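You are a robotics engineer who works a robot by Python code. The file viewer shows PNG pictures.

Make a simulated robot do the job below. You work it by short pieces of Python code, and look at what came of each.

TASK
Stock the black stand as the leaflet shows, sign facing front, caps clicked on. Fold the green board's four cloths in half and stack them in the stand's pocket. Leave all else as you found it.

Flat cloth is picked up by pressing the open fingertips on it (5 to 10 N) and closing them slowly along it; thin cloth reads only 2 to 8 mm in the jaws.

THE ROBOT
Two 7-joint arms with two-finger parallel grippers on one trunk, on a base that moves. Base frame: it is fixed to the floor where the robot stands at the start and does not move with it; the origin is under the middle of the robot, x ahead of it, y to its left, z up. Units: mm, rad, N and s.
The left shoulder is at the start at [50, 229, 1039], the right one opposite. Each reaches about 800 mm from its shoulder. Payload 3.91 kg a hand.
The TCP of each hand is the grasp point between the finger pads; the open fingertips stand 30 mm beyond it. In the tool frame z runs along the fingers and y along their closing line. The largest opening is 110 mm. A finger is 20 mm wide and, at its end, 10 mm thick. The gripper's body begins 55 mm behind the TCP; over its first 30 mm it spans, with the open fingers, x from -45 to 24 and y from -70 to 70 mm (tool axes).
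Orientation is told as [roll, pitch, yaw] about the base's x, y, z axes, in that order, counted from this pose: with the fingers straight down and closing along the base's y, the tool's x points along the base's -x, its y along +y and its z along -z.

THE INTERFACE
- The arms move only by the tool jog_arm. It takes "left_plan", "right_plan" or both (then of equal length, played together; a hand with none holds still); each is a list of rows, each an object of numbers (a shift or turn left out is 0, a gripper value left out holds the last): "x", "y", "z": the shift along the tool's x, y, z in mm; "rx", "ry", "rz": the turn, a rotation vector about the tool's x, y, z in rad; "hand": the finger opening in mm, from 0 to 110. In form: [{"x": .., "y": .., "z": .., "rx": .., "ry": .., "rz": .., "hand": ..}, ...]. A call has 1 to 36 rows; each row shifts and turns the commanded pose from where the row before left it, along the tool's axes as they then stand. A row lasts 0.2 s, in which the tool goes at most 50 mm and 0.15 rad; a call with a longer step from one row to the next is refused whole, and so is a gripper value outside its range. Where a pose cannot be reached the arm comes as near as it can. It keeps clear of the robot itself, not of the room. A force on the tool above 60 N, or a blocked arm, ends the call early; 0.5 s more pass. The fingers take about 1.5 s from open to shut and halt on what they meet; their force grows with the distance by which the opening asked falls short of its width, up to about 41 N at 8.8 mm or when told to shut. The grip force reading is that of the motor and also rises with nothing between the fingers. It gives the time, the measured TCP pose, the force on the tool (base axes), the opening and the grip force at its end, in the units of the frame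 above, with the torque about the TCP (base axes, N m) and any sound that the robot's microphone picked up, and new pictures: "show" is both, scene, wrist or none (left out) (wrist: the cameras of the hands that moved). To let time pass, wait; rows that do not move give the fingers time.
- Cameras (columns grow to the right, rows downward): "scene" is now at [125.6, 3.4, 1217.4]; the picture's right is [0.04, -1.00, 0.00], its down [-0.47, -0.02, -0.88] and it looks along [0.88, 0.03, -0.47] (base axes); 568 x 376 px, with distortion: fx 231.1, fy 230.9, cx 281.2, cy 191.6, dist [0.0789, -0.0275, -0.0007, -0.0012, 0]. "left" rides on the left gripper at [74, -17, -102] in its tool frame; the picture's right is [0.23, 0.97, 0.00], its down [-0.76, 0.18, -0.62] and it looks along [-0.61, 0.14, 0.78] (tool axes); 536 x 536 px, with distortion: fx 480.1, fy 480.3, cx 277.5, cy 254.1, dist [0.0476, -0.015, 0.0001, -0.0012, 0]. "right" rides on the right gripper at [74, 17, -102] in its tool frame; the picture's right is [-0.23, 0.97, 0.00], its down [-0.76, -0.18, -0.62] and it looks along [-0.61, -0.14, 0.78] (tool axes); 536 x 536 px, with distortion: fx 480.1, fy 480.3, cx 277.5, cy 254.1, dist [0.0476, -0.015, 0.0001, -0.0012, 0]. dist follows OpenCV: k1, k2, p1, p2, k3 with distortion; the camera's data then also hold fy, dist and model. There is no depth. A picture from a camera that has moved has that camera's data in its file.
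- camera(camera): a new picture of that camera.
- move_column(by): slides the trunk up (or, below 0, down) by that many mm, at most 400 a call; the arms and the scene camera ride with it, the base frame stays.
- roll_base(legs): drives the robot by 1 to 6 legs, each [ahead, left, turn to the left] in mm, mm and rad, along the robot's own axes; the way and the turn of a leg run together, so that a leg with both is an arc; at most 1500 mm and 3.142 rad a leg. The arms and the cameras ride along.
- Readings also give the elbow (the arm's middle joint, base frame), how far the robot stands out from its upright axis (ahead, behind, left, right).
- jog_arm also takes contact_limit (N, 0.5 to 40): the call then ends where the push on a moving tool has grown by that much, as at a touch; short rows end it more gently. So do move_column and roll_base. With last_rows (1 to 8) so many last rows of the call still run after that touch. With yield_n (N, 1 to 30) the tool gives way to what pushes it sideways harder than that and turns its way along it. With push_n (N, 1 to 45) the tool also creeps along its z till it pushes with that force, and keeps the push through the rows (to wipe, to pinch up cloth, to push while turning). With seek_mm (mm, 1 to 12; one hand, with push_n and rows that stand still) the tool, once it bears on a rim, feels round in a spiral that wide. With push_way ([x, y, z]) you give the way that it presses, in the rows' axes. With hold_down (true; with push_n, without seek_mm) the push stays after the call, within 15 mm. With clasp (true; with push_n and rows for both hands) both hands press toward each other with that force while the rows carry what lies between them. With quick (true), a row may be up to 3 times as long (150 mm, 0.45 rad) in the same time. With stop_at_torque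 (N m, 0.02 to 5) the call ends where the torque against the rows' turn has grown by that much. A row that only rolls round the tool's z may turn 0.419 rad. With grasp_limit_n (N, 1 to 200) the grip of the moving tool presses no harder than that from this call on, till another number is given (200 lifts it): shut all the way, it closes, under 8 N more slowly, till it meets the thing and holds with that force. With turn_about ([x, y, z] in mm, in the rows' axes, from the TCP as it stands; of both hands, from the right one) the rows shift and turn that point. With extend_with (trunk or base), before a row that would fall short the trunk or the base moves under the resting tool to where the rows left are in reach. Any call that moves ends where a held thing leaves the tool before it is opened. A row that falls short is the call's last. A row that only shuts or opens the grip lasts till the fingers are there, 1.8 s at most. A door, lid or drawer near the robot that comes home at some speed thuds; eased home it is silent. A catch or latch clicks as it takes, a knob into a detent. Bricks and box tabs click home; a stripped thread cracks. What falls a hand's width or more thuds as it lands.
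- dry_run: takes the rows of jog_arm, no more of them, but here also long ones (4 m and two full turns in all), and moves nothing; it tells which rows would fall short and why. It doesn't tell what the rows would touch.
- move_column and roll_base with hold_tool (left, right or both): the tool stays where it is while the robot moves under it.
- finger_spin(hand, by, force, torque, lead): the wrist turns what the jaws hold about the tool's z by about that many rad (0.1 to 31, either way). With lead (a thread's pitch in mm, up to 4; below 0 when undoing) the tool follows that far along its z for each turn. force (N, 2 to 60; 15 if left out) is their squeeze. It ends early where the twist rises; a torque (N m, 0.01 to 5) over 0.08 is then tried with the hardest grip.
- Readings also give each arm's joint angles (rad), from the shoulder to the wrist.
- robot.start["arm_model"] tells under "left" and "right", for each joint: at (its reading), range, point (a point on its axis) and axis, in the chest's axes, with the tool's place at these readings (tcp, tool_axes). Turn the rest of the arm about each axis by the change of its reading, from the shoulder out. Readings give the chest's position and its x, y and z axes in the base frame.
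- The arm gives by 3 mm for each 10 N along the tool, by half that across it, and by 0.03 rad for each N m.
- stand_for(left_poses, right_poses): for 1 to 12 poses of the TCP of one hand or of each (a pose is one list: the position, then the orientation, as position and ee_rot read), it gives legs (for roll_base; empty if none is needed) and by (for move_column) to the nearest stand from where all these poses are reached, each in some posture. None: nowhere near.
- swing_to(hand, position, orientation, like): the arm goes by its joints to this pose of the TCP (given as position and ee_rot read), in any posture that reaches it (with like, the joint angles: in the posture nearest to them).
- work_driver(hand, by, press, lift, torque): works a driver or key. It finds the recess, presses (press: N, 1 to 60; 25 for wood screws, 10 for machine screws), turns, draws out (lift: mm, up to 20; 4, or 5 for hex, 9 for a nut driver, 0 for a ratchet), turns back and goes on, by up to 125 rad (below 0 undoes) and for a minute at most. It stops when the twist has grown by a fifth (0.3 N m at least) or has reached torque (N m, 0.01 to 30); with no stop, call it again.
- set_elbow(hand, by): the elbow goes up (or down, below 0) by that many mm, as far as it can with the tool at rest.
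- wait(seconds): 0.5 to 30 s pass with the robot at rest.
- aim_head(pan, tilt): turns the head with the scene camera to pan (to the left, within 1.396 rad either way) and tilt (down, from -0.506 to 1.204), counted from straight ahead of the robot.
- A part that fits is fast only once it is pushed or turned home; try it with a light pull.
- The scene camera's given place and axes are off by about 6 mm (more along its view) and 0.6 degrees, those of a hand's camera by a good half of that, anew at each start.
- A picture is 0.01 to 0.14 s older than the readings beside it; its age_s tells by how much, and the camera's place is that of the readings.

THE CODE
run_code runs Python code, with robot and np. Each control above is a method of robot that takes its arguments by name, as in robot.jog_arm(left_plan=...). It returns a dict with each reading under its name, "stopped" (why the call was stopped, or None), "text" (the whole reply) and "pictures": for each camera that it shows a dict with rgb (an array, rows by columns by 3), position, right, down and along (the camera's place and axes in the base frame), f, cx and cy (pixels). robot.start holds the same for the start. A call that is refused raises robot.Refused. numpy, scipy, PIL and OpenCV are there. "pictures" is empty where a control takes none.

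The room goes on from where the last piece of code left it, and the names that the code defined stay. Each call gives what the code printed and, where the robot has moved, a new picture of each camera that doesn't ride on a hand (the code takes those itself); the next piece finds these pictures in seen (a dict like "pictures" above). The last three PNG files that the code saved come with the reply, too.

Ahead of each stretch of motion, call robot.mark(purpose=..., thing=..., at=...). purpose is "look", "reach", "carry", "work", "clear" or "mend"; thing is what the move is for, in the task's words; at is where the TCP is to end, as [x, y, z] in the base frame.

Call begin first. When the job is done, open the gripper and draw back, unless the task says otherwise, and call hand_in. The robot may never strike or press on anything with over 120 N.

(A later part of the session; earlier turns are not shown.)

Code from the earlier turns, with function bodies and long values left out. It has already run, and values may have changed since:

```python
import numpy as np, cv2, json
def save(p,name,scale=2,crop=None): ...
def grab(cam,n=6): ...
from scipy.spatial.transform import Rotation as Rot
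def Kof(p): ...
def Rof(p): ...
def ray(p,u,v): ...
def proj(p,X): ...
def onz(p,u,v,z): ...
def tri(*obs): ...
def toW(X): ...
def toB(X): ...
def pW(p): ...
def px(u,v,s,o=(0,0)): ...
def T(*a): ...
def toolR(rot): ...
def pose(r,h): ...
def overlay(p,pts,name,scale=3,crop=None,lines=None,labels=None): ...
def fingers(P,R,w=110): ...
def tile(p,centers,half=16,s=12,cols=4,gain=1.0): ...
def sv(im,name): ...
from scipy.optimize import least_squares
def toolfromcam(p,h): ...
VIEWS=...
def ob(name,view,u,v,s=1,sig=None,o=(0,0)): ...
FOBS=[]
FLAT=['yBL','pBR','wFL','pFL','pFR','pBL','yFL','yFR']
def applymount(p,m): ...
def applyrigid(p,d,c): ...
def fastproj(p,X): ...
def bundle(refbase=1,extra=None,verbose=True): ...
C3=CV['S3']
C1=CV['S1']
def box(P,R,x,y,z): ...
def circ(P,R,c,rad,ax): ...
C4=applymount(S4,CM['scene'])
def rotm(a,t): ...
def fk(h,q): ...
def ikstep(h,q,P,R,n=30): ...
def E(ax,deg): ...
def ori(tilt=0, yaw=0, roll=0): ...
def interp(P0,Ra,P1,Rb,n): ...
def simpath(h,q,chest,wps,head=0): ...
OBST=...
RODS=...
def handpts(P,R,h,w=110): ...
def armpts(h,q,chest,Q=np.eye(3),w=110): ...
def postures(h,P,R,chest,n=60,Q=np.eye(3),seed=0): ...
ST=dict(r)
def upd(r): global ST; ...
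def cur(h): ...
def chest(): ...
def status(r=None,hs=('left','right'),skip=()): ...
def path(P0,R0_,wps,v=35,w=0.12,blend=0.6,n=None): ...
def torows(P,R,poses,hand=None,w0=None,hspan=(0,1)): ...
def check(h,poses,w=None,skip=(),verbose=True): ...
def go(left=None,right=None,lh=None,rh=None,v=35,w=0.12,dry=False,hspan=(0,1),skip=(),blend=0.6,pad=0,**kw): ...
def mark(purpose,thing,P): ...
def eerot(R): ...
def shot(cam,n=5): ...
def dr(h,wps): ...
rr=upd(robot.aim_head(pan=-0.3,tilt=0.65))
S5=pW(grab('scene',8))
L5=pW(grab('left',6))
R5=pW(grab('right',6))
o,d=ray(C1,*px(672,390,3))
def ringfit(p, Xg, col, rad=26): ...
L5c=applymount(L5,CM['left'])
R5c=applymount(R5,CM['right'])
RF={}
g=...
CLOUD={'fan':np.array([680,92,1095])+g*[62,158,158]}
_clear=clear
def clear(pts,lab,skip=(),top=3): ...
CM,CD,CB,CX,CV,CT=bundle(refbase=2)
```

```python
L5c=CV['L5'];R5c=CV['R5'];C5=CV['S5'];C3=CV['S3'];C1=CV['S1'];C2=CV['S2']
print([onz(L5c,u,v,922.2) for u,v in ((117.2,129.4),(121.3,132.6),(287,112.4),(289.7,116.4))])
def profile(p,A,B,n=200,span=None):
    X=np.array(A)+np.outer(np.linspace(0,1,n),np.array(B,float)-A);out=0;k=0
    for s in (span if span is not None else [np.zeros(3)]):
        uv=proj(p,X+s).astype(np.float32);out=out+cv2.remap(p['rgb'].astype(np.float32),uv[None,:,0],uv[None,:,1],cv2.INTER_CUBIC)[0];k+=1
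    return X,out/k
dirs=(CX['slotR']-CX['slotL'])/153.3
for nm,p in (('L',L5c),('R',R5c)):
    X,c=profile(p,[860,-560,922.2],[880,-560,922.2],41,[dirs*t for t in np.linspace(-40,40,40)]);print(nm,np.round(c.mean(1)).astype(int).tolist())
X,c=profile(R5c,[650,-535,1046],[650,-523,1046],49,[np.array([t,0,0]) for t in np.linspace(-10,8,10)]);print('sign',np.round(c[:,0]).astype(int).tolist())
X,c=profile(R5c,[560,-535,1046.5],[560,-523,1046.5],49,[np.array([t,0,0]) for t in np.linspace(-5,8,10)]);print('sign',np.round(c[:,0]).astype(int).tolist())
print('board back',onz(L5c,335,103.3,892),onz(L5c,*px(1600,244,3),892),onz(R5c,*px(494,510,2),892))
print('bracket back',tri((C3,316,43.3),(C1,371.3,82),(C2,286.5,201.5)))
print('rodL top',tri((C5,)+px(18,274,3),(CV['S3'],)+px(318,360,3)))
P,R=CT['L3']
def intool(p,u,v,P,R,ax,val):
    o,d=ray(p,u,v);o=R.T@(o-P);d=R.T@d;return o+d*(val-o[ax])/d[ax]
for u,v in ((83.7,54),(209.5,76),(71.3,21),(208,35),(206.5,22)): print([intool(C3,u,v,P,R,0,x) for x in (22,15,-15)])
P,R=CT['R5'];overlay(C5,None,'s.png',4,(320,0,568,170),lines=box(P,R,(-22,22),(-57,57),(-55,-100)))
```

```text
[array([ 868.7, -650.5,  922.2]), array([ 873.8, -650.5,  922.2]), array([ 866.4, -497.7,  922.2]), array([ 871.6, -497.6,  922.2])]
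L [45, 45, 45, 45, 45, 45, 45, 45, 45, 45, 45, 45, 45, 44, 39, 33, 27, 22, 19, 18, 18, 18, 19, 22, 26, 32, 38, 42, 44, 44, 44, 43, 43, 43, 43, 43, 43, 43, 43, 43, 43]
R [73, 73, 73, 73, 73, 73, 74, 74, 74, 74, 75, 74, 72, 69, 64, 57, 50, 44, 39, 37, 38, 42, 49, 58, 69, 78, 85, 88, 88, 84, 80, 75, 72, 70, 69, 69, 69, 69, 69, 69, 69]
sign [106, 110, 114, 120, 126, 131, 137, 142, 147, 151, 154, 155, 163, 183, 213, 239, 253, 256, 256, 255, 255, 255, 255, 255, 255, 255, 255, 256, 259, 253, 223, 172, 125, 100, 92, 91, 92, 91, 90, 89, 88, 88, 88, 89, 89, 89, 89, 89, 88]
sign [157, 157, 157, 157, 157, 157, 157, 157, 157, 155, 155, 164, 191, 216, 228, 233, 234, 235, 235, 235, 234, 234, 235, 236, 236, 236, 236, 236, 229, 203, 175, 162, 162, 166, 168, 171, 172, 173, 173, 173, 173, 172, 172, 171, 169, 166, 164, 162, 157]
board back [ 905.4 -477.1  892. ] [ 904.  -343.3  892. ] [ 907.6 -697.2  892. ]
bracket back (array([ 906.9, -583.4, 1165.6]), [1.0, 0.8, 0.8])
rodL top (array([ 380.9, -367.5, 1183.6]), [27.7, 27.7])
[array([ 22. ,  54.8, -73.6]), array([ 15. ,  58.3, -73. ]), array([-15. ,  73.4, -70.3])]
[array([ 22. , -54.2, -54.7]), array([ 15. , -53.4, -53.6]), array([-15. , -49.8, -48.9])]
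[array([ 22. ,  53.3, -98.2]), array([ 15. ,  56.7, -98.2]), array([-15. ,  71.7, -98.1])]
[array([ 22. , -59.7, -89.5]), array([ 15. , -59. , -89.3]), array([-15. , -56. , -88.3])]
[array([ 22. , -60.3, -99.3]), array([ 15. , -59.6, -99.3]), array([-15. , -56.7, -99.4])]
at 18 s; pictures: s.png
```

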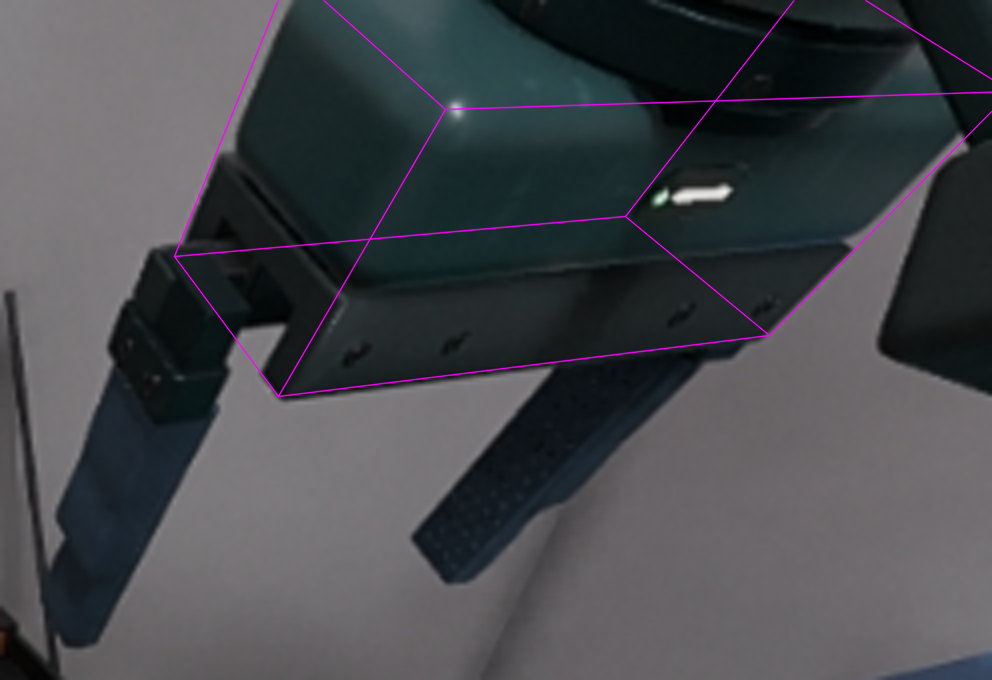

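```python
OBST['wall']=([906,-2000,0],[1200,2000,2500])
G0=np.array([529.5,-530.2,1048.5]);Rg=ori(25,-0.2)
pre=G0-Rg[:,2]*42
go(right=[(pre,Rg)],rh=36,dry=True)
mark('reach','sign',pre)
rr=go(right=[(pre,Rg)],rh=36,v=25);status(rr,('right',))
R6=shot('right');save(R6,'r.png',2)
print(onz(R6,268,100,1046.5))
```

```text
check right 4 rows; ikerr 0.0 [(14, ('sign0', 'finger')), (99, ('red', 'finger')), (133, ('device', 'upper')), (140, ('teal', 'upper')), (141, ('green', 'finger'))] q [2.34, 0.79, -1.33, 2.34, 2.08, -1.74, 1.62] elbow [ 453.7 -824.6 1204.2]
every row is in reach
["right joints allow a turn about the tool's z of: [1.571, -4.712]"]
right P [ 511.6 -530.1 1086.3] z [0.422, -0.003, -0.906] y [0.006, 1.0, 0.0] F [0.2 0.2 0.1] T [-0.03, 0.04, 0.0] open 35.8 gf 0.0
    q [2.33, 0.79, -1.32, 2.34, 2.07, -1.75, 1.63] elbow [ 455.8 -824.4 1202.1] [(18, 'sign0', 'finger'), (107, 'red', 'finger'), (140, 'teal', 'upper')]
t 19.0 chest [ 239.4 -389.1 1039.8]
[ 507.3 -522.1 1046.5]
at 19 s; pictures: scene, r.png
```

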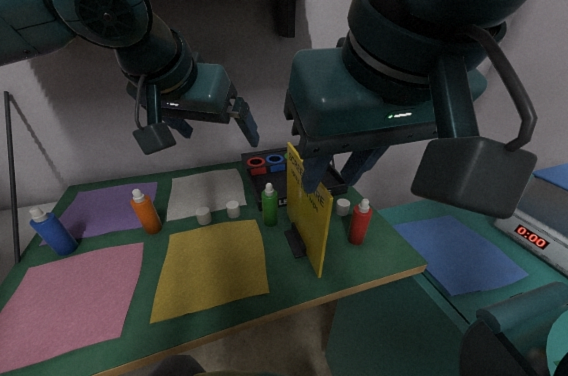

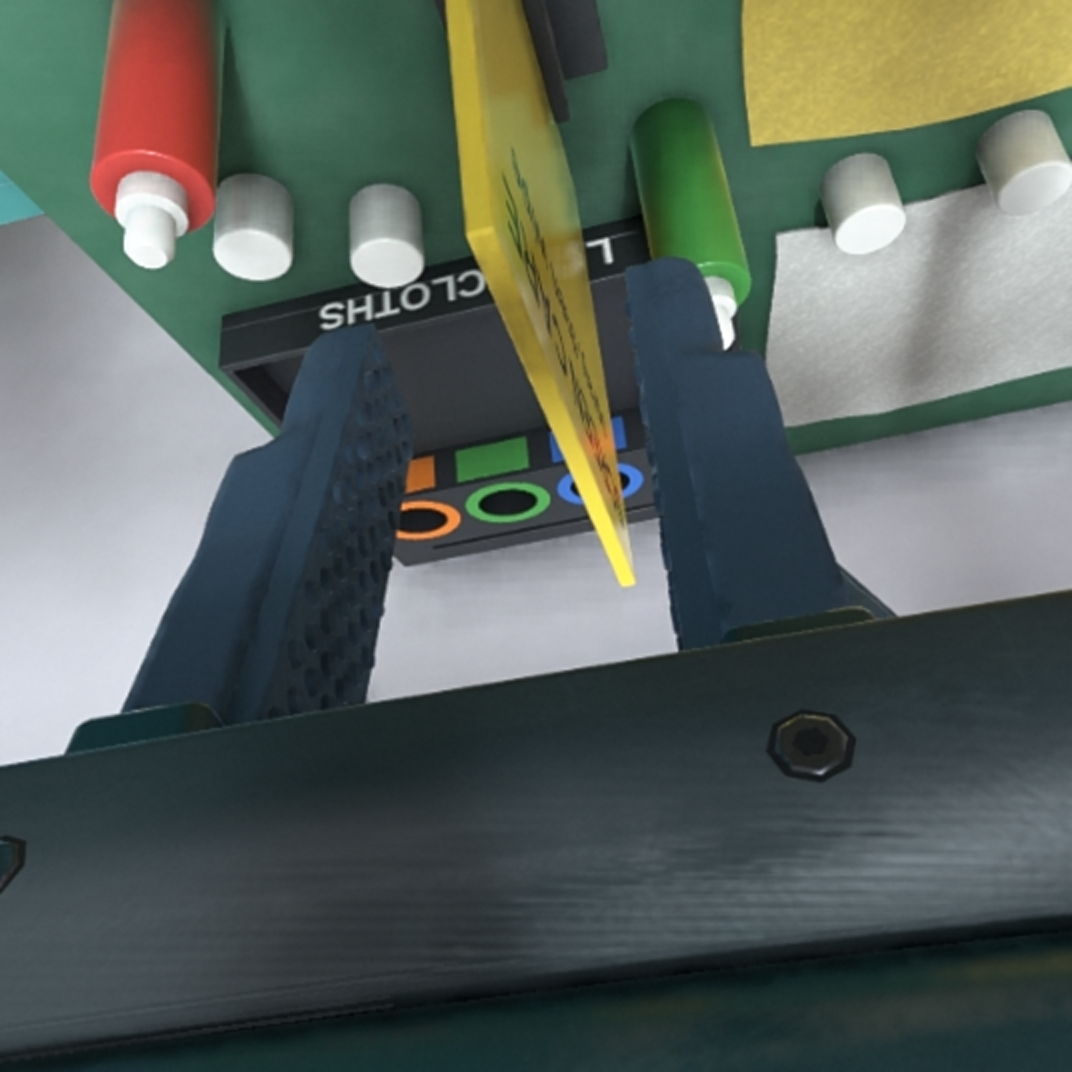

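```python
a=onz(R6,*px(480,233,2),1045.2);b=onz(R6,*px(627.5,585,2),1044.4);print(a,b,np.degrees(np.arctan2(b[1]-a[1],b[0]-a[0])))
print('cap3',tri((CV['R5'],)+px(591,161,2),(R6,)+px(387,257,2)),onz(R6,*px(387,257,2),914),'cap4',onz(R6,*px(253,254,2),914),onz(R6,*px(869,228,2),914))
sv(tile(R6,[(240,116),(313,292)],half=20,s=12,cols=2),'a.png')
```

```text
[ 512.3 -531.5 1045.2] [ 659.7 -530.9 1044.4] 0.2568835498581578
cap3 (array([ 655.5, -595.7,  912.4]), [1.7, 1.7]) [ 651.6 -595.4  914. ] cap4 [ 636.6 -636.5  914. ] [ 691.9 -430.7  914. ]
at 19 s; pictures: a.png
```

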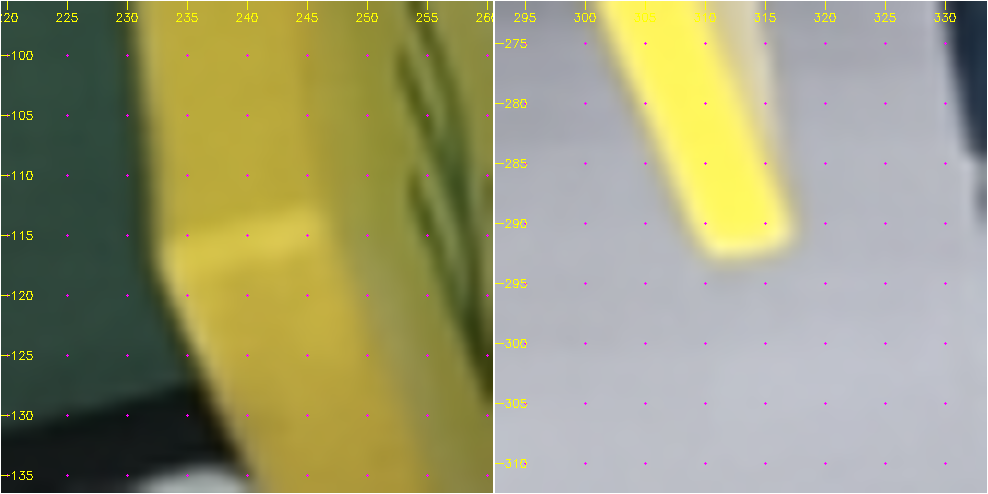

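```python
Rg=ori(25,0.1);G0=np.array([529,-531.4,1047.5])
mark('reach','sign',G0)
rr=go(right=[(G0,Rg)],rh=16,v=20)
rr=upd(robot.jog_arm(right_plan=[{'hand':0}]));status(rr,('right',))
GP,GR=cur('right')
Rg7=shot('right');Sg7=shot('scene')
mark('carry','sign',GP+[0,0,35])
rr=go(right=[(GP+[0,0,35],GR)],v=8,contact_limit=12);status(rr,('right',))
R7=shot('right');save(R7,'r.png',2);S7=shot('scene');save(S7,'s.png',5,(200,100,440,300))
```

```text
["right joints allow a turn about the tool's z of: [1.396, -4.712]"]
right P [ 529.9 -531.2 1047.7] z [0.42, 0.003, -0.908] y [-0.004, 1.0, 0.002] F [-0.1 -0.3  0.3] T [0.03, 0.01, 0.02] open 3.6 gf 40.9
    q [2.25, 0.82, -1.4, 2.41, 1.94, -1.67, 1.62] elbow [ 464.2 -830.6 1185. ] [(-4, 'sign0', 'finger'), (85, 'red', 'finger'), (108, 'green', 'finger')]
t 21.0 chest [ 239.3 -389.1 1039.8]
["right joints allow a turn about the tool's z of: [1.571, -4.712]"]
right P [ 529.1 -531.6 1082.4] z [0.42, 0.003, -0.908] y [-0.004, 1.0, 0.002] F [ 0.   0.  -0.6] T [0.01, 0.05, 0.0] open 3.6 gf 41.2
    q [2.3, 0.8, -1.35, 2.32, 2.02, -1.73, 1.58] elbow [ 459.2 -826.7 1196.1] [(5, 'sign0', 'finger'), (107, 'red', 'finger'), (129, 'green', 'finger')]
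t 23.0 chest [ 239.4 -389.2 1039.8]
at 23 s; pictures: scene, r.png, s.png
```

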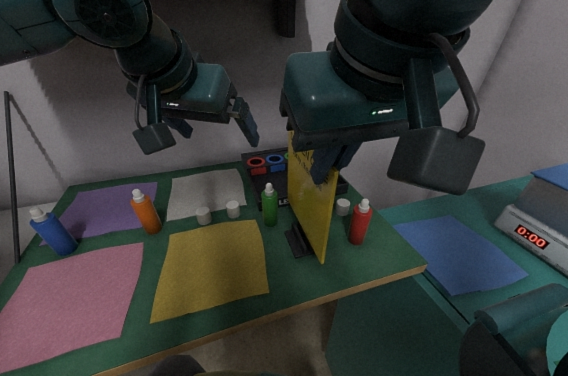

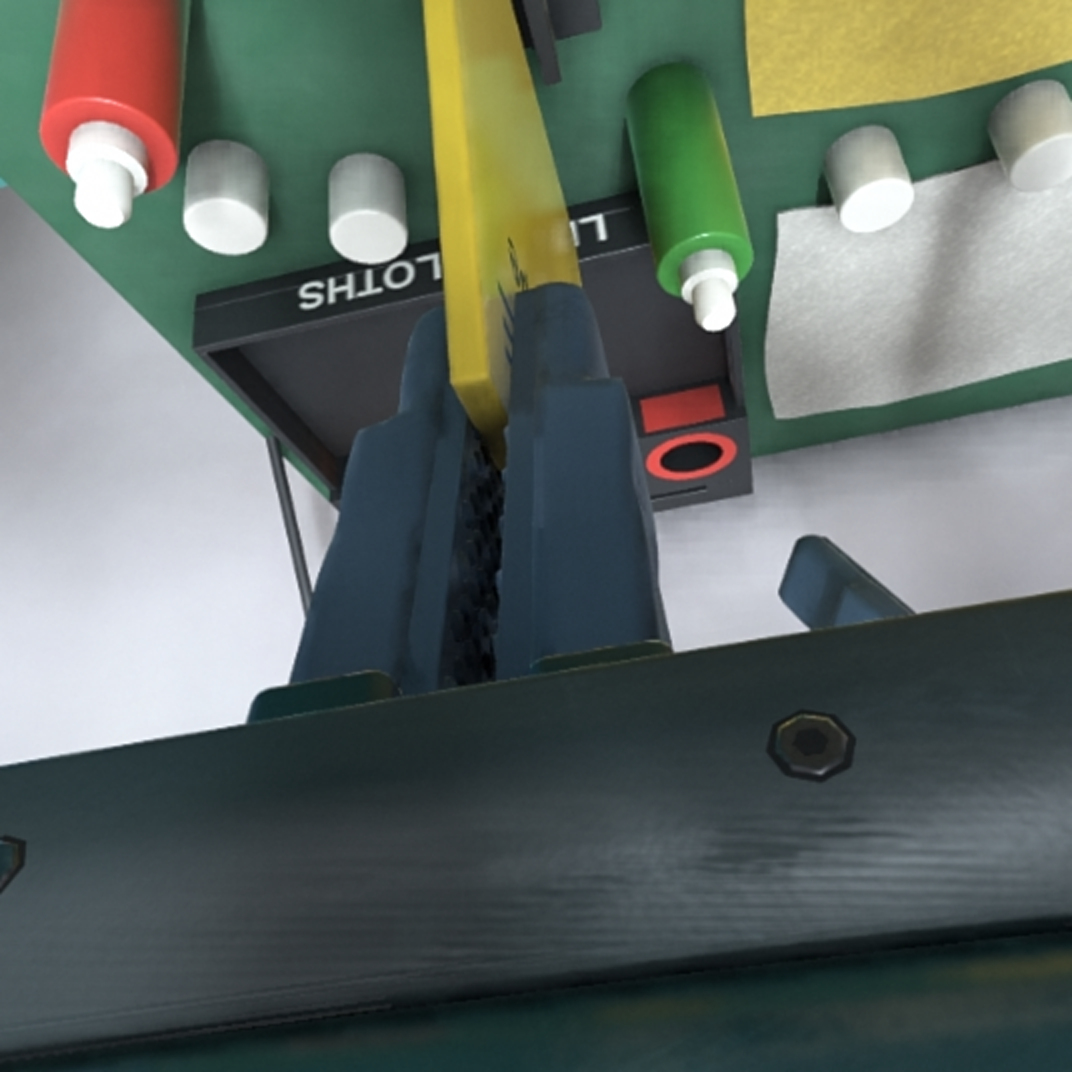

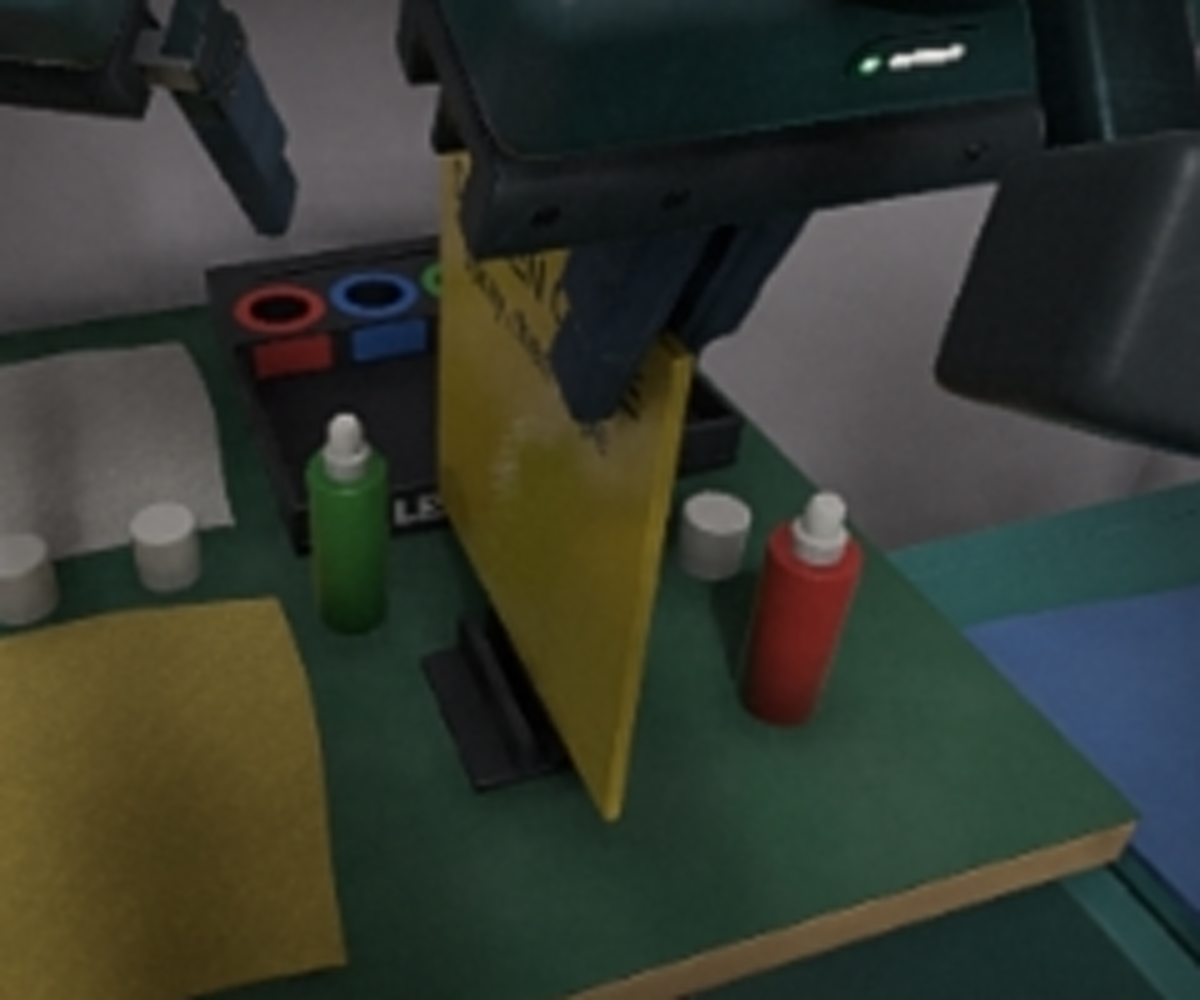

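```python
OBST.pop('sign0');OBST['holder']=([560,-552,892],[618,-506,915])
SO=GR.T@(np.array([587.3,-531.2,894.8])-GP);SR=GR.T@E('z',0.2)   # sign frame in tool
def signpose(O,yaw,lean=0,pitch=0):
    Rs=E('z',yaw)@E('x',-lean)@E('y',pitch);R=Rs@SR.T;return np.array(O,float)-R@SO,R
HELD={'left':None,'right':np.array([np.r_[SO+SR@[a,0,b],2] for a in np.linspace(-75,75,11) for b in (0,40,75,110,150)])}
_handpts=handpts
def handpts(P,R,h,w=110):
    pts,lab=_handpts(P,R,h,w)
    if HELD[h] is not None:
        e=HELD[h].copy();e[:,:3]=e[:,:3]@R.T+P;pts=np.vstack([pts,e]);lab=lab+['held']*len(e)
    return pts,lab
wp=[signpose([590,-537,994],3),signpose([600,-572,996],45),signpose([622,-600,990],88,3),signpose([690,-600,950],91,9.5),signpose([810,-583,940],91,9.5)+(30,),signpose([867,-575.5,932],91.05,9.5)+(18,)]
for w_ in wp: print(w_[0],w_[1][:,2])
go(right=wp,dry=True)
c,Q=chest();LP,_=armpts('left',np.array(ST['left_joint angles']),c,Q)
print('to left arm',min((np.linalg.norm(handpts(P,R,'right',4)[0][:,None,:3]-LP[None,:,:3],axis=2)-LP[None,:,3]-handpts(P,R,'right',4)[0][:,None,3]).min() for P,R in path(*cur('right'),wp)))
```

```text
[ 532.7 -539.8 1146.9] [ 0.4  0.  -0.9]
[ 559.3 -612.4 1148.9] [ 0.3  0.3 -0.9]
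[ 611.8 -657.  1142.7] [ 0.1  0.4 -0.9]
[ 665.6 -657.8 1100.8] [ 0.1  0.4 -0.9]
[ 785.6 -640.8 1090.8] [ 0.1  0.4 -0.9]
[ 842.6 -633.3 1082.8] [ 0.1  0.4 -0.9]
check right 26 rows; ikerr 0.0 [(8, ('stand', 'held')), (12, ('red', 'held')), (12, ('wall', 'body')), (20, ('green', 'held')), (20, ('shelf', 'flange'))] q [1.83, 0.55, -1.24, 0.82, 1.79, -1.78, -1.23] elbow [ 553.6 -764.1 1115. ]
every row is in reach
to left arm 35.95892630298165
at 23 s; pictures: scene
```

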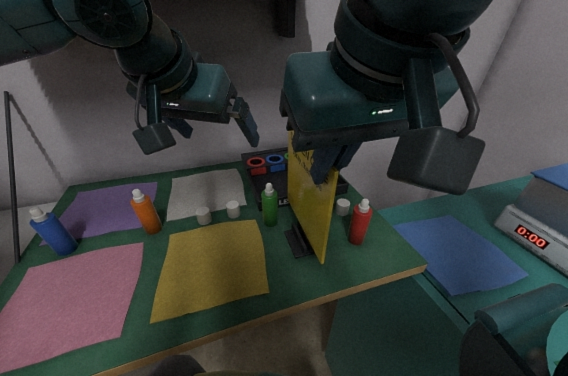

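```python
mark('carry','sign',wp[-1][0])
rr=go(right=wp);status(rr,('right',))
def signnow():
    P,R=cur('right');return P+R@SO,R@SR
print(signnow()[0],Rot.from_matrix(signnow()[1]).as_euler('yxz',degrees=True))
R8=shot('right');L8=shot('left');S8=shot('scene')
save(R8,'r.png',2.5,(0,0,536,370));save(L8,'l.png',3,(0,0,536,370));save(S8,'s.png',4,(150,0,500,260))
```

```text
["right joints allow a turn about the tool's z of: [4.189, -1.745]"]
right P [ 842.5 -633.  1084.8] z [0.149, 0.414, -0.898] y [-0.985, -0.016, -0.171] F [-2.9  2.4 -1.8] T [-0.25, -0.36, -0.16] open 3.6 gf 40.8
    q [1.85, 0.56, -1.3, 0.83, 1.83, -1.75, -1.23] elbow [ 550.9 -765.2 1120.1] [(9, 'stand', 'held'), (13, 'wall', 'body'), (18, 'shelf', 'flange')]
t 28.7 chest [ 239.5 -388.9 1038.8]
[ 868.3 -576.7  933.7] [ 0.5 -9.9 90.9]
at 29 s; pictures: scene, r.png, l.png, s.png
```

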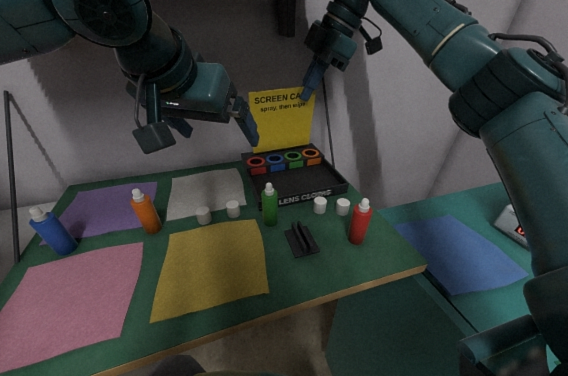

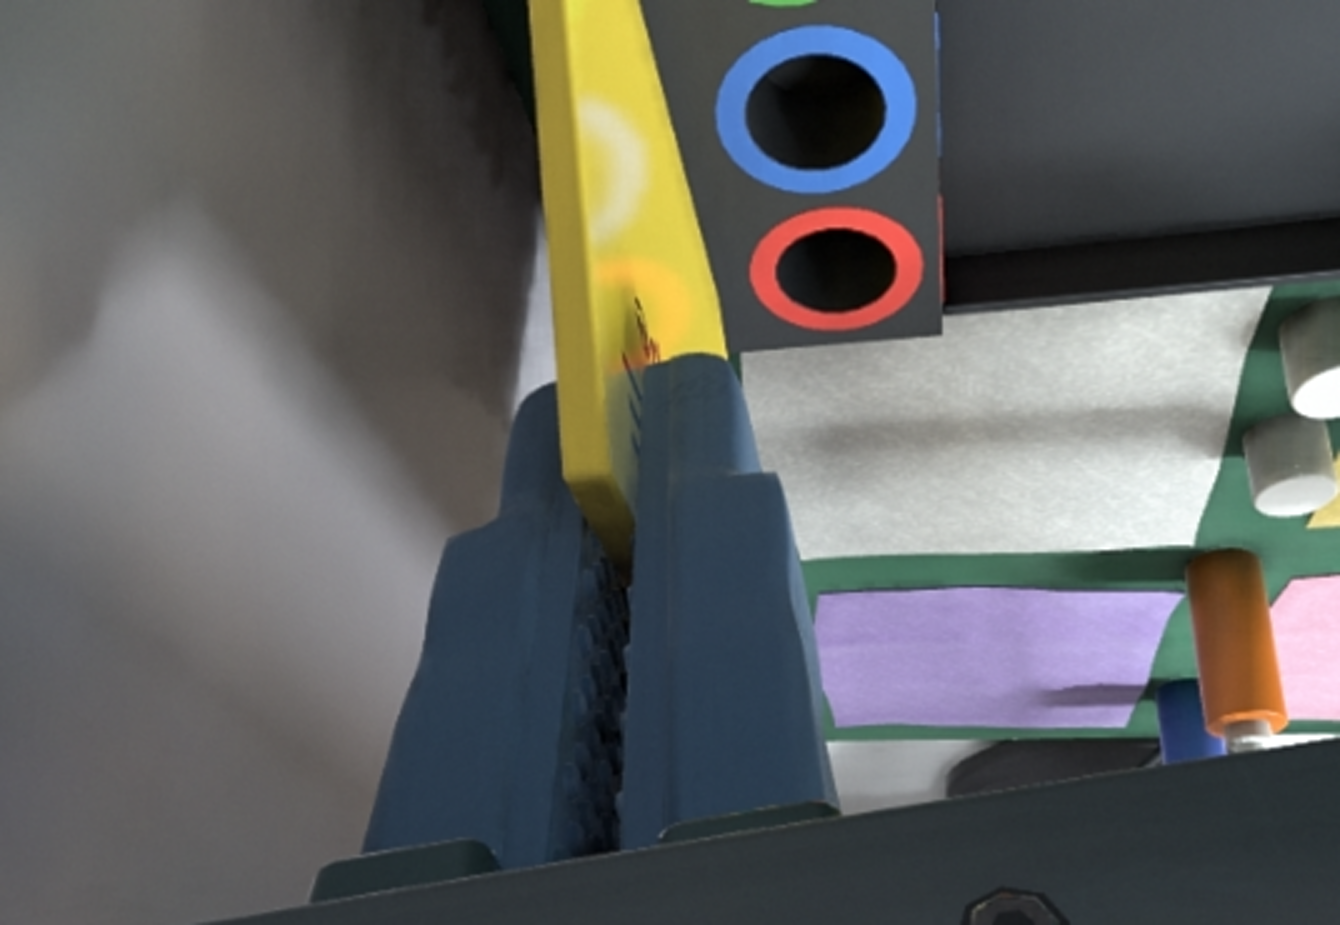

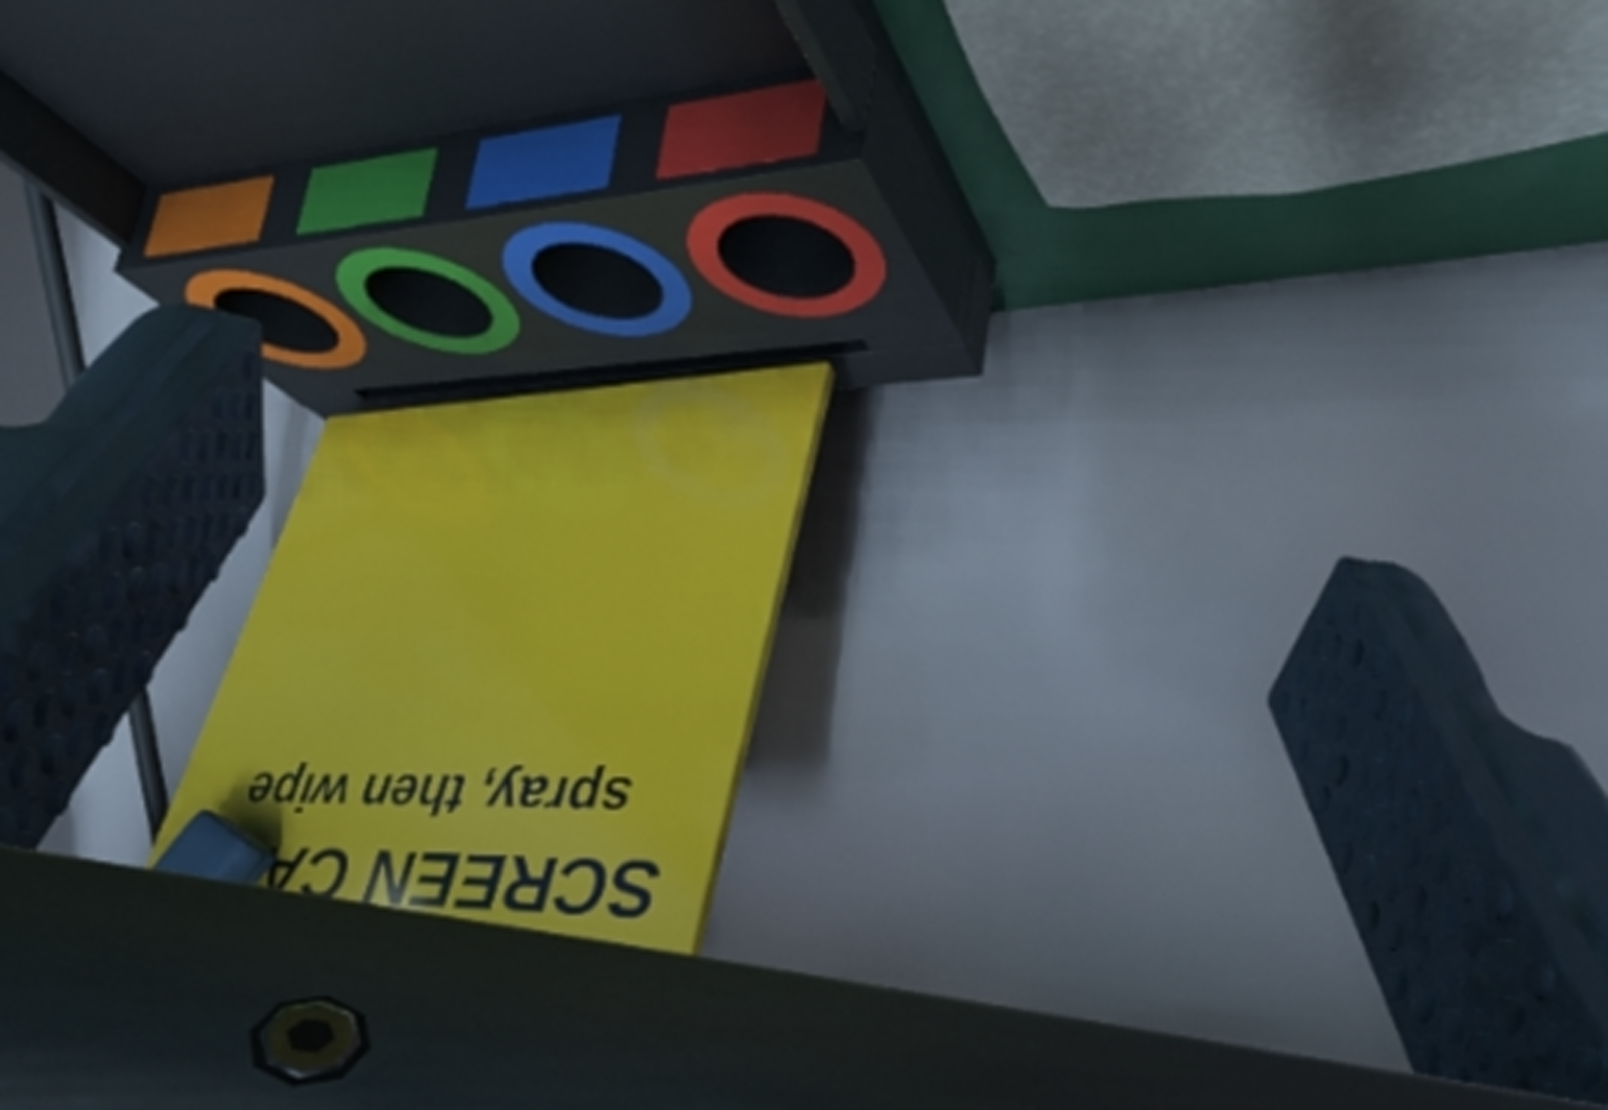

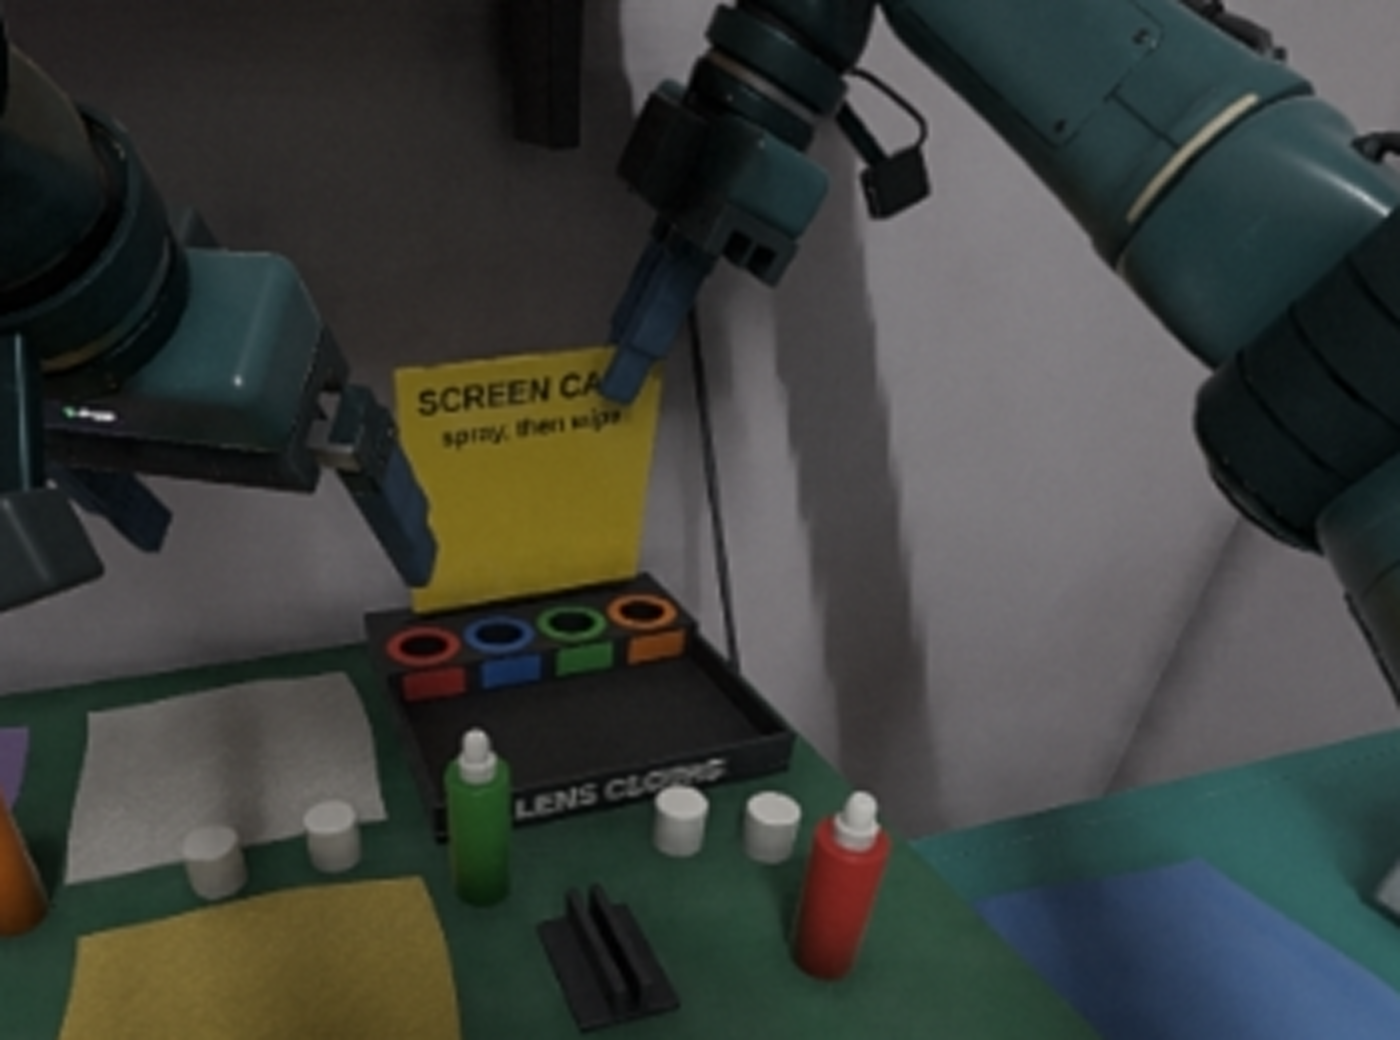

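```python
def edgepts(p,a,b,n=25,half=4,chan=None,t0=.08,t1=.92):
    im=p['rgb'].astype(np.float32);f=(im@np.array(chan if chan is not None else [1/3]*3,np.float32)).astype(np.float32)
    a=np.array(a,float);b=np.array(b,float);d=(b-a)/np.linalg.norm(b-a);nn=np.array([-d[1],d[0]]);out=[];s=np.arange(-half,half+.01,.1)
    for t in np.linspace(t0,t1,n):
        c=a+(b-a)*t;pr_=0
        for k in (-1,0,1):
            q=(c+k*d+np.outer(s,nn)).astype(np.float32);pr_=pr_+cv2.remap(f,q[None,:,0],q[None,:,1],cv2.INTER_CUBIC)[0]
        g=np.abs(np.gradient(cv2.GaussianBlur(pr_[None],(0,0),4)[0]));i=g.argmax();m=(g>g[i]*.5)&(abs(s-s[i])<2)
        out.append(c+nn*(s[m]*g[m]).sum()/g[m].sum())
    return np.array(out)
def planeof(p,pts):
    D=np.array([ray(p,*q)[1] for q in pts]);n=np.linalg.svd(D)[2][-1];return n,n@p['position'],np.std(D@n)*480
# stand model
def standfit(p,obs,x0):
    s=least_squares(lambda x:np.concatenate([fastproj(p,x[:3]+E('z',x[3])@np.array(m))-uv for m,uv in obs]),x0);return s.x,np.abs(s.fun).max()
SM={'R':(0,72,0),'B':(0,24,0),'G':(0,-24,0),'O':(0,-72,0)}
obs=[(SM[k],RF['L5',k]) for k in 'RBGO']
xs,e=standfit(L5c,obs,[835,-575,922,1]);print('stand',xs,e)
SC=xs[:3];SQ=E('z',xs[3]);inS=lambda X:SQ.T@(np.array(X)-SC)
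for n,(u,v) in dict(s1=(117.2,129.4),s2=(121.3,132.6),s3=(287,112.4),s4=(289.7,116.4),BR=(112.5,143.2),BL=(326.8,124.6),FR=(37.7,89.6),FL=(286.5,52.3)).items(): print(n,inS(onz(L5c,u,v,SC[2])))
sv(np.vstack([tile(L8,[(275,121),(108,139),(232,316),(50,288)],half=12,s=15,gain=1.8),tile(R8,[(288,121),(376,133),(376,122),(296,141)],half=12,s=15,gain=1.2)]),'a.png')
for k,(u,v) in dict(B=(816,110),R=(836,268)).items():
    X,rad,uv=ringfit(R8,onz(R8,*px(u,v,2.5),921),k);RF['R8',k]=uv;print(k,X,rad,uv)
```

```text
stand [ 835.6 -575.3  922.1    0.7] 0.026359320054410773
s1 [ 32.3 -75.8   0. ]
s2 [ 37.4 -75.9   0. ]
s3 [32.  77.1  0. ]
s4 [37.1 77.1  0. ]
BR [ 52.3 -98.5   0. ]
BL [ 51.8 100.3   0. ]
FR [-26.5 -98.8   0. ]
FL [-26.3 100.    0. ]
B [ 836.5 -546.1  921. ] [15.3 21.9] [325.5  45.8]
R [ 836.  -497.2  921. ] [15.2 21.9] [333.7 108.6]
at 29 s; pictures: a.png
```

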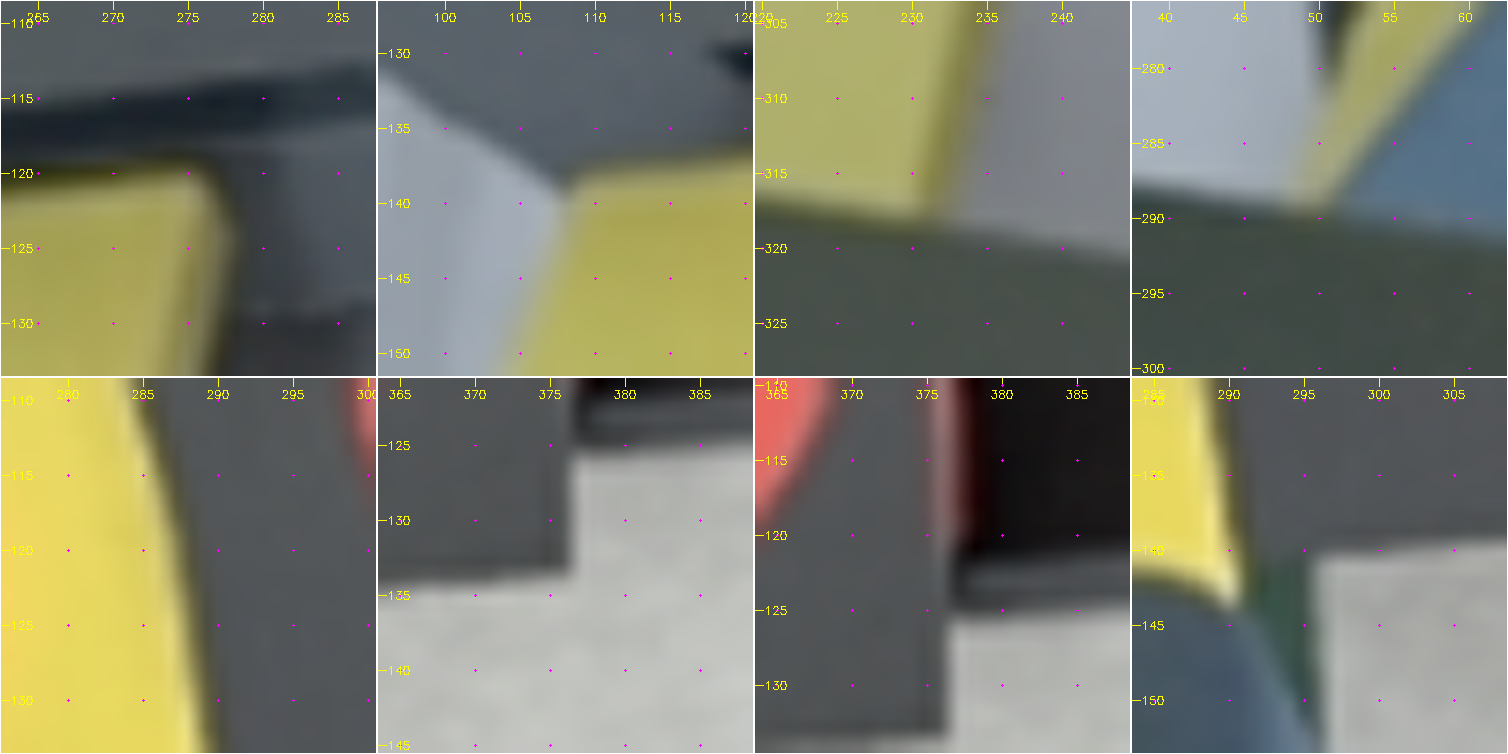

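```python
ofS=lambda m:SC+SQ@np.array(m,float)
def ringedges(p,Xg,rad=26):
    im=p['rgb'].astype(np.float32);sat=(im.max(2)-im.min(2));out=[]
    for a in np.linspace(0,2*np.pi,48,endpoint=False):
        rr_=np.arange(8,25,.1);q=np.c_[Xg[0]+rr_*np.cos(a),Xg[1]+rr_*np.sin(a),np.full(len(rr_),Xg[2])];uv=proj(p,q).astype(np.float32)
        if uv.min()<1: continue
        s=cv2.remap(sat,uv[None,:,0],uv[None,:,1],cv2.INTER_LINEAR)[0];k=np.argmax(np.where((rr_>16)&(rr_<20),s,0));th=(s[k]+10)/2;i=k;j=k
        while i>0 and s[i]>th:i-=1
        while j<len(s)-1 and s[j]>th:j+=1
        if s[k]>35 and i>0 and j<len(s)-1: out.append((uv[i],0));out.append((uv[j],1))
    return out
def rays(p,uv):
    x=cv2.undistortPoints(np.array(uv,float).reshape(-1,1,2),Kof(p),np.array(p['dist'],float)).reshape(-1,2);return np.c_[x,np.ones(len(x))]
def register(p,keys,pts=(),guess=None,sig=(4,.006),verbose=True):
    RE={}
    for k in keys:
        Xg=ofS(SM[k])+(guess if guess is not None else 0)
        Xg=ringfit(p,Xg,k)[0];e=ringedges(p,Xg)
        if len(e)>10: RE[k]=(rays(p,[a for a,b in e]),np.array([b for a,b in e]))
    def f(x):
        q=applyrigid(p,x[:6]*[1,1,1,.001,.001,.001],p['position']);res=[x[:3]/sig[0],x[3:6]*.001/sig[1],[(x[6]-14.9)/.15,(x[7]-21.7)/.15]]
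        for k,(d,io) in RE.items():
            D=d@Rof(q);X=q['position']+D*((SC[2]-q['position'][2])/D[:,2])[:,None];res.append((np.linalg.norm(X-ofS(SM[k]),axis=1)-x[6+io])/.5)
        for X,uv,s in pts: res.append((fastproj(q,np.array(X))-uv)/s)
        return np.concatenate(res)
    s=least_squares(f,np.r_[np.zeros(6),14.9,21.7],loss='cauchy',f_scale=1.5)
    if verbose: print('register',s.x,{k:len(v[1]) for k,v in RE.items()},'rms %.2f'%np.sqrt(np.median(s.fun**2)))
    d=s.x[:6]*[1,1,1,.001,.001,.001];return applyrigid(p,d,p['position']),d
L8r,dl=register(L8,'RBG',[(ofS((51.8,100.3,0)),(326.8,124.6),.5),(CX['wBR'],(349,68.7),1)])
R8r,dr_=register(R8,'RB',[(ofS((-26.3,100,0)),(376.5,133.7),.5),(CX['wFL'],px(1194,545,2.5),1.5),(CX['cap1'],px(1291,489,2.5),1.5)],guess=np.array([1,5,0]))
yel=[.5,.5,-1]
def signedges(Lp,Rp,Lbl,Lbr,Rbl,R0_=(256,0)):
    return [(Lp,edgepts(Lp,Lbl,Lbr,chan=yel),'bf'),(Lp,edgepts(Lp,Lbr,(48,288),chan=yel),'rf'),(Lp,edgepts(Lp,(Lbl[0]+2.5,Lbl[1]+4),(232.5,316),chan=yel),'lb'),
        (Rp,edgepts(Rp,R0_,Rbl,chan=yel),'bf'),(Rp,edgepts(Rp,(Rbl[0]+.3,Rbl[1]+3),(290.5,141),n=6,chan=yel),'lf'),(Rp,edgepts(Rp,(211,0),(224,185),chan=yel),'rb')]
EDG={'bf':((-1,1,0),(1,1,0)),'rf':((-1,1,0),(-1,1,1)),'lb':((1,-1,0),(1,-1,1)),'lf':((1,1,0),(1,1,1)),'rb':((-1,-1,0),(-1,-1,1)),'tf':((-1,1,1),(1,1,1))}
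def signfit(ed,O0,Rs0):
    ed=[(p,rays(p,uv)@Rof(p),k) for p,uv,k in ed]
    def f(x):
        O=O0+x[:3];Rs=Rot.from_rotvec(x[3:6]*.001).as_matrix()@Rs0;res=[x[:3]/5,x[3:6]/15,[(x[6]-75)/.3]]
        for p,D,k in ed:
            A,B=[O+Rs@(np.array(m)*[x[6],2,150]) for m in EDG[k]];n=np.cross(A-p['position'],B-p['position']);n/=np.linalg.norm(n);res.append(D@n*480/1.0)
        return np.concatenate(res)
    s=least_squares(f,np.r_[np.zeros(6),75],loss='cauchy');x=s.x;O=O0+x[:3];Rs=Rot.from_rotvec(x[3:6]*.001).as_matrix()@Rs0
    print('sign fit',x,'rms %.2f'%np.sqrt(np.mean(s.fun[7:]**2)),'in stand: left',np.round(inS(O+Rs@[75,0,0])-[34.7,.6,0],2).tolist(),'right',np.round(inS(O+Rs@[-75,0,0])-[34.7,.6,0],2).tolist(),'ang',Rot.from_matrix(SQ.T@Rs).as_euler('yxz',degrees=True));return O,Rs
Ot,Rst=signfit(signedges(L8r,R8r,(275.5,120),(108.3,138.5),(287,117)),*signnow())
```

```text
register [-2.8 -1.1 -1.6  1.2 -3.   0.3 14.9 21.6] {'R': 96, 'B': 96, 'G': 96} rms 0.25
register [ 1.6 -2.  -1.3 -2.7  8.9  2.6 15.  21.6] {'R': 96, 'B': 96} rms 0.12
sign fit [-1.3 -2.6 -2.8 -9.7  7.2  0.7 74.6] rms 0.22 in stand: left [-3.58, 70.03, 7.39] right [-3.2, -79.94, 10.21] ang [ 1.1 -9.5 90.3]
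at 29 s; pictures: none, as the robot has not moved
```

```python
def signmove(Ot,Rst,Otar,Rtar):
    P,R=cur('right');Q=Rtar@Rst.T;O,_=signnow()
    return O+(Otar-Ot)+Q@(P-O),Q@R
def Rsign(pitch,lean,yaw=90): return SQ@E('z',yaw)@E('x',-lean)@E('y',pitch)
tp=signmove(Ot,Rst,ofS((34.8,.6,2.8)),Rsign(.6,9.5))
O_,R_=signnow();off=(Ot-O_,Rst@R_.T)
mark('carry','sign',tp[0])
rr=go(right=[tp],v=3,pad=1);status(rr,('right',));print('want',tp[0])
def signmeas():
    global Lr,Rr
    Lp=shot('left');Rp=shot('right');O_,R_=signnow();O=O_+off[0];Rs=off[1]@R_
    Lr,_=register(applyrigid(Lp,dl,Lp['position']),'RBG',[(CX['wBR'],(349,68.7),1.5)],sig=(1,.002),verbose=False)
    Rr,_=register(applyrigid(Rp,dr_,Rp['position']),'RB',sig=(1,.002),verbose=False)
    return Lr,Rr,O,Rs
Lr,Rr,O,Rs=signmeas()
def signauto(Lr,Rr,O,Rs,keys=('bf','rf','lb'),rkeys=('bf','lf','rb')):
    ed=[];cn=lambda m:O+Rs@(np.array(m)*[74.6,2,150])
    for p,ks in ((Lr,keys),(Rr,rkeys)):
        for k in ks:
            A,B=cn(EDG[k][0]),cn(EDG[k][1]);t={('L','bf'):(0,1),('L','rf'):(.03,.7),('L','lb'):(.03,.8),('R','bf'):(.68,1),('R','lf'):(.01,.09),('R','rb'):(.78,.97)}['L' if p is Lr else 'R',k]
            a,b=proj(p,[A+(B-A)*t[0],A+(B-A)*t[1]]);ed.append((p,edgepts(p,a,b,n=6 if k=='lf' else 25,half=5,chan=yel),k))
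    return signfit(ed,O,Rs)
Ot,Rst=signauto(Lr,Rr,O,Rs)
sl=[np.array([ofS(m) for m in ((32.2,-75.9,0),(37.2,-75.9,0),(37.2,77.1,0),(32.2,77.1,0),(32.2,-75.9,0))])]
save(Lr,'l.png',7,(90,85,320,165));save(Rr,'r.png',6,(200,0,400,160))
```

```text
["right joints allow a turn about the tool's z of: [4.189, -1.745]"]
right P [ 846.2 -629.1 1078.3] z [0.144, 0.423, -0.895] y [-0.986, -0.014, -0.166] F [-2.7  2.  -2.1] T [-0.2, -0.35, -0.15] open 3.6 gf 41.4
    q [1.84, 0.55, -1.29, 0.81, 1.83, -1.74, -1.23] elbow [ 553.6 -762.8 1117.2] [(4, 'stand', 'held'), (9, 'wall', 'body'), (20, 'shelf', 'flange')]
t 30.1 chest [ 239.4 -389.  1038.8]
want [ 845.8 -629.2 1078.3]
sign fit [ 0.1 -0.  -0.   0.4  0.6 -0.9 74.4] rms 0.20 in stand: left [-0.44, 75.56, 2.13] right [-0.2, -74.44, 3.3] ang [ 0.4 -9.2 90.2]
at 30 s; pictures: scene, l.png, r.png
```

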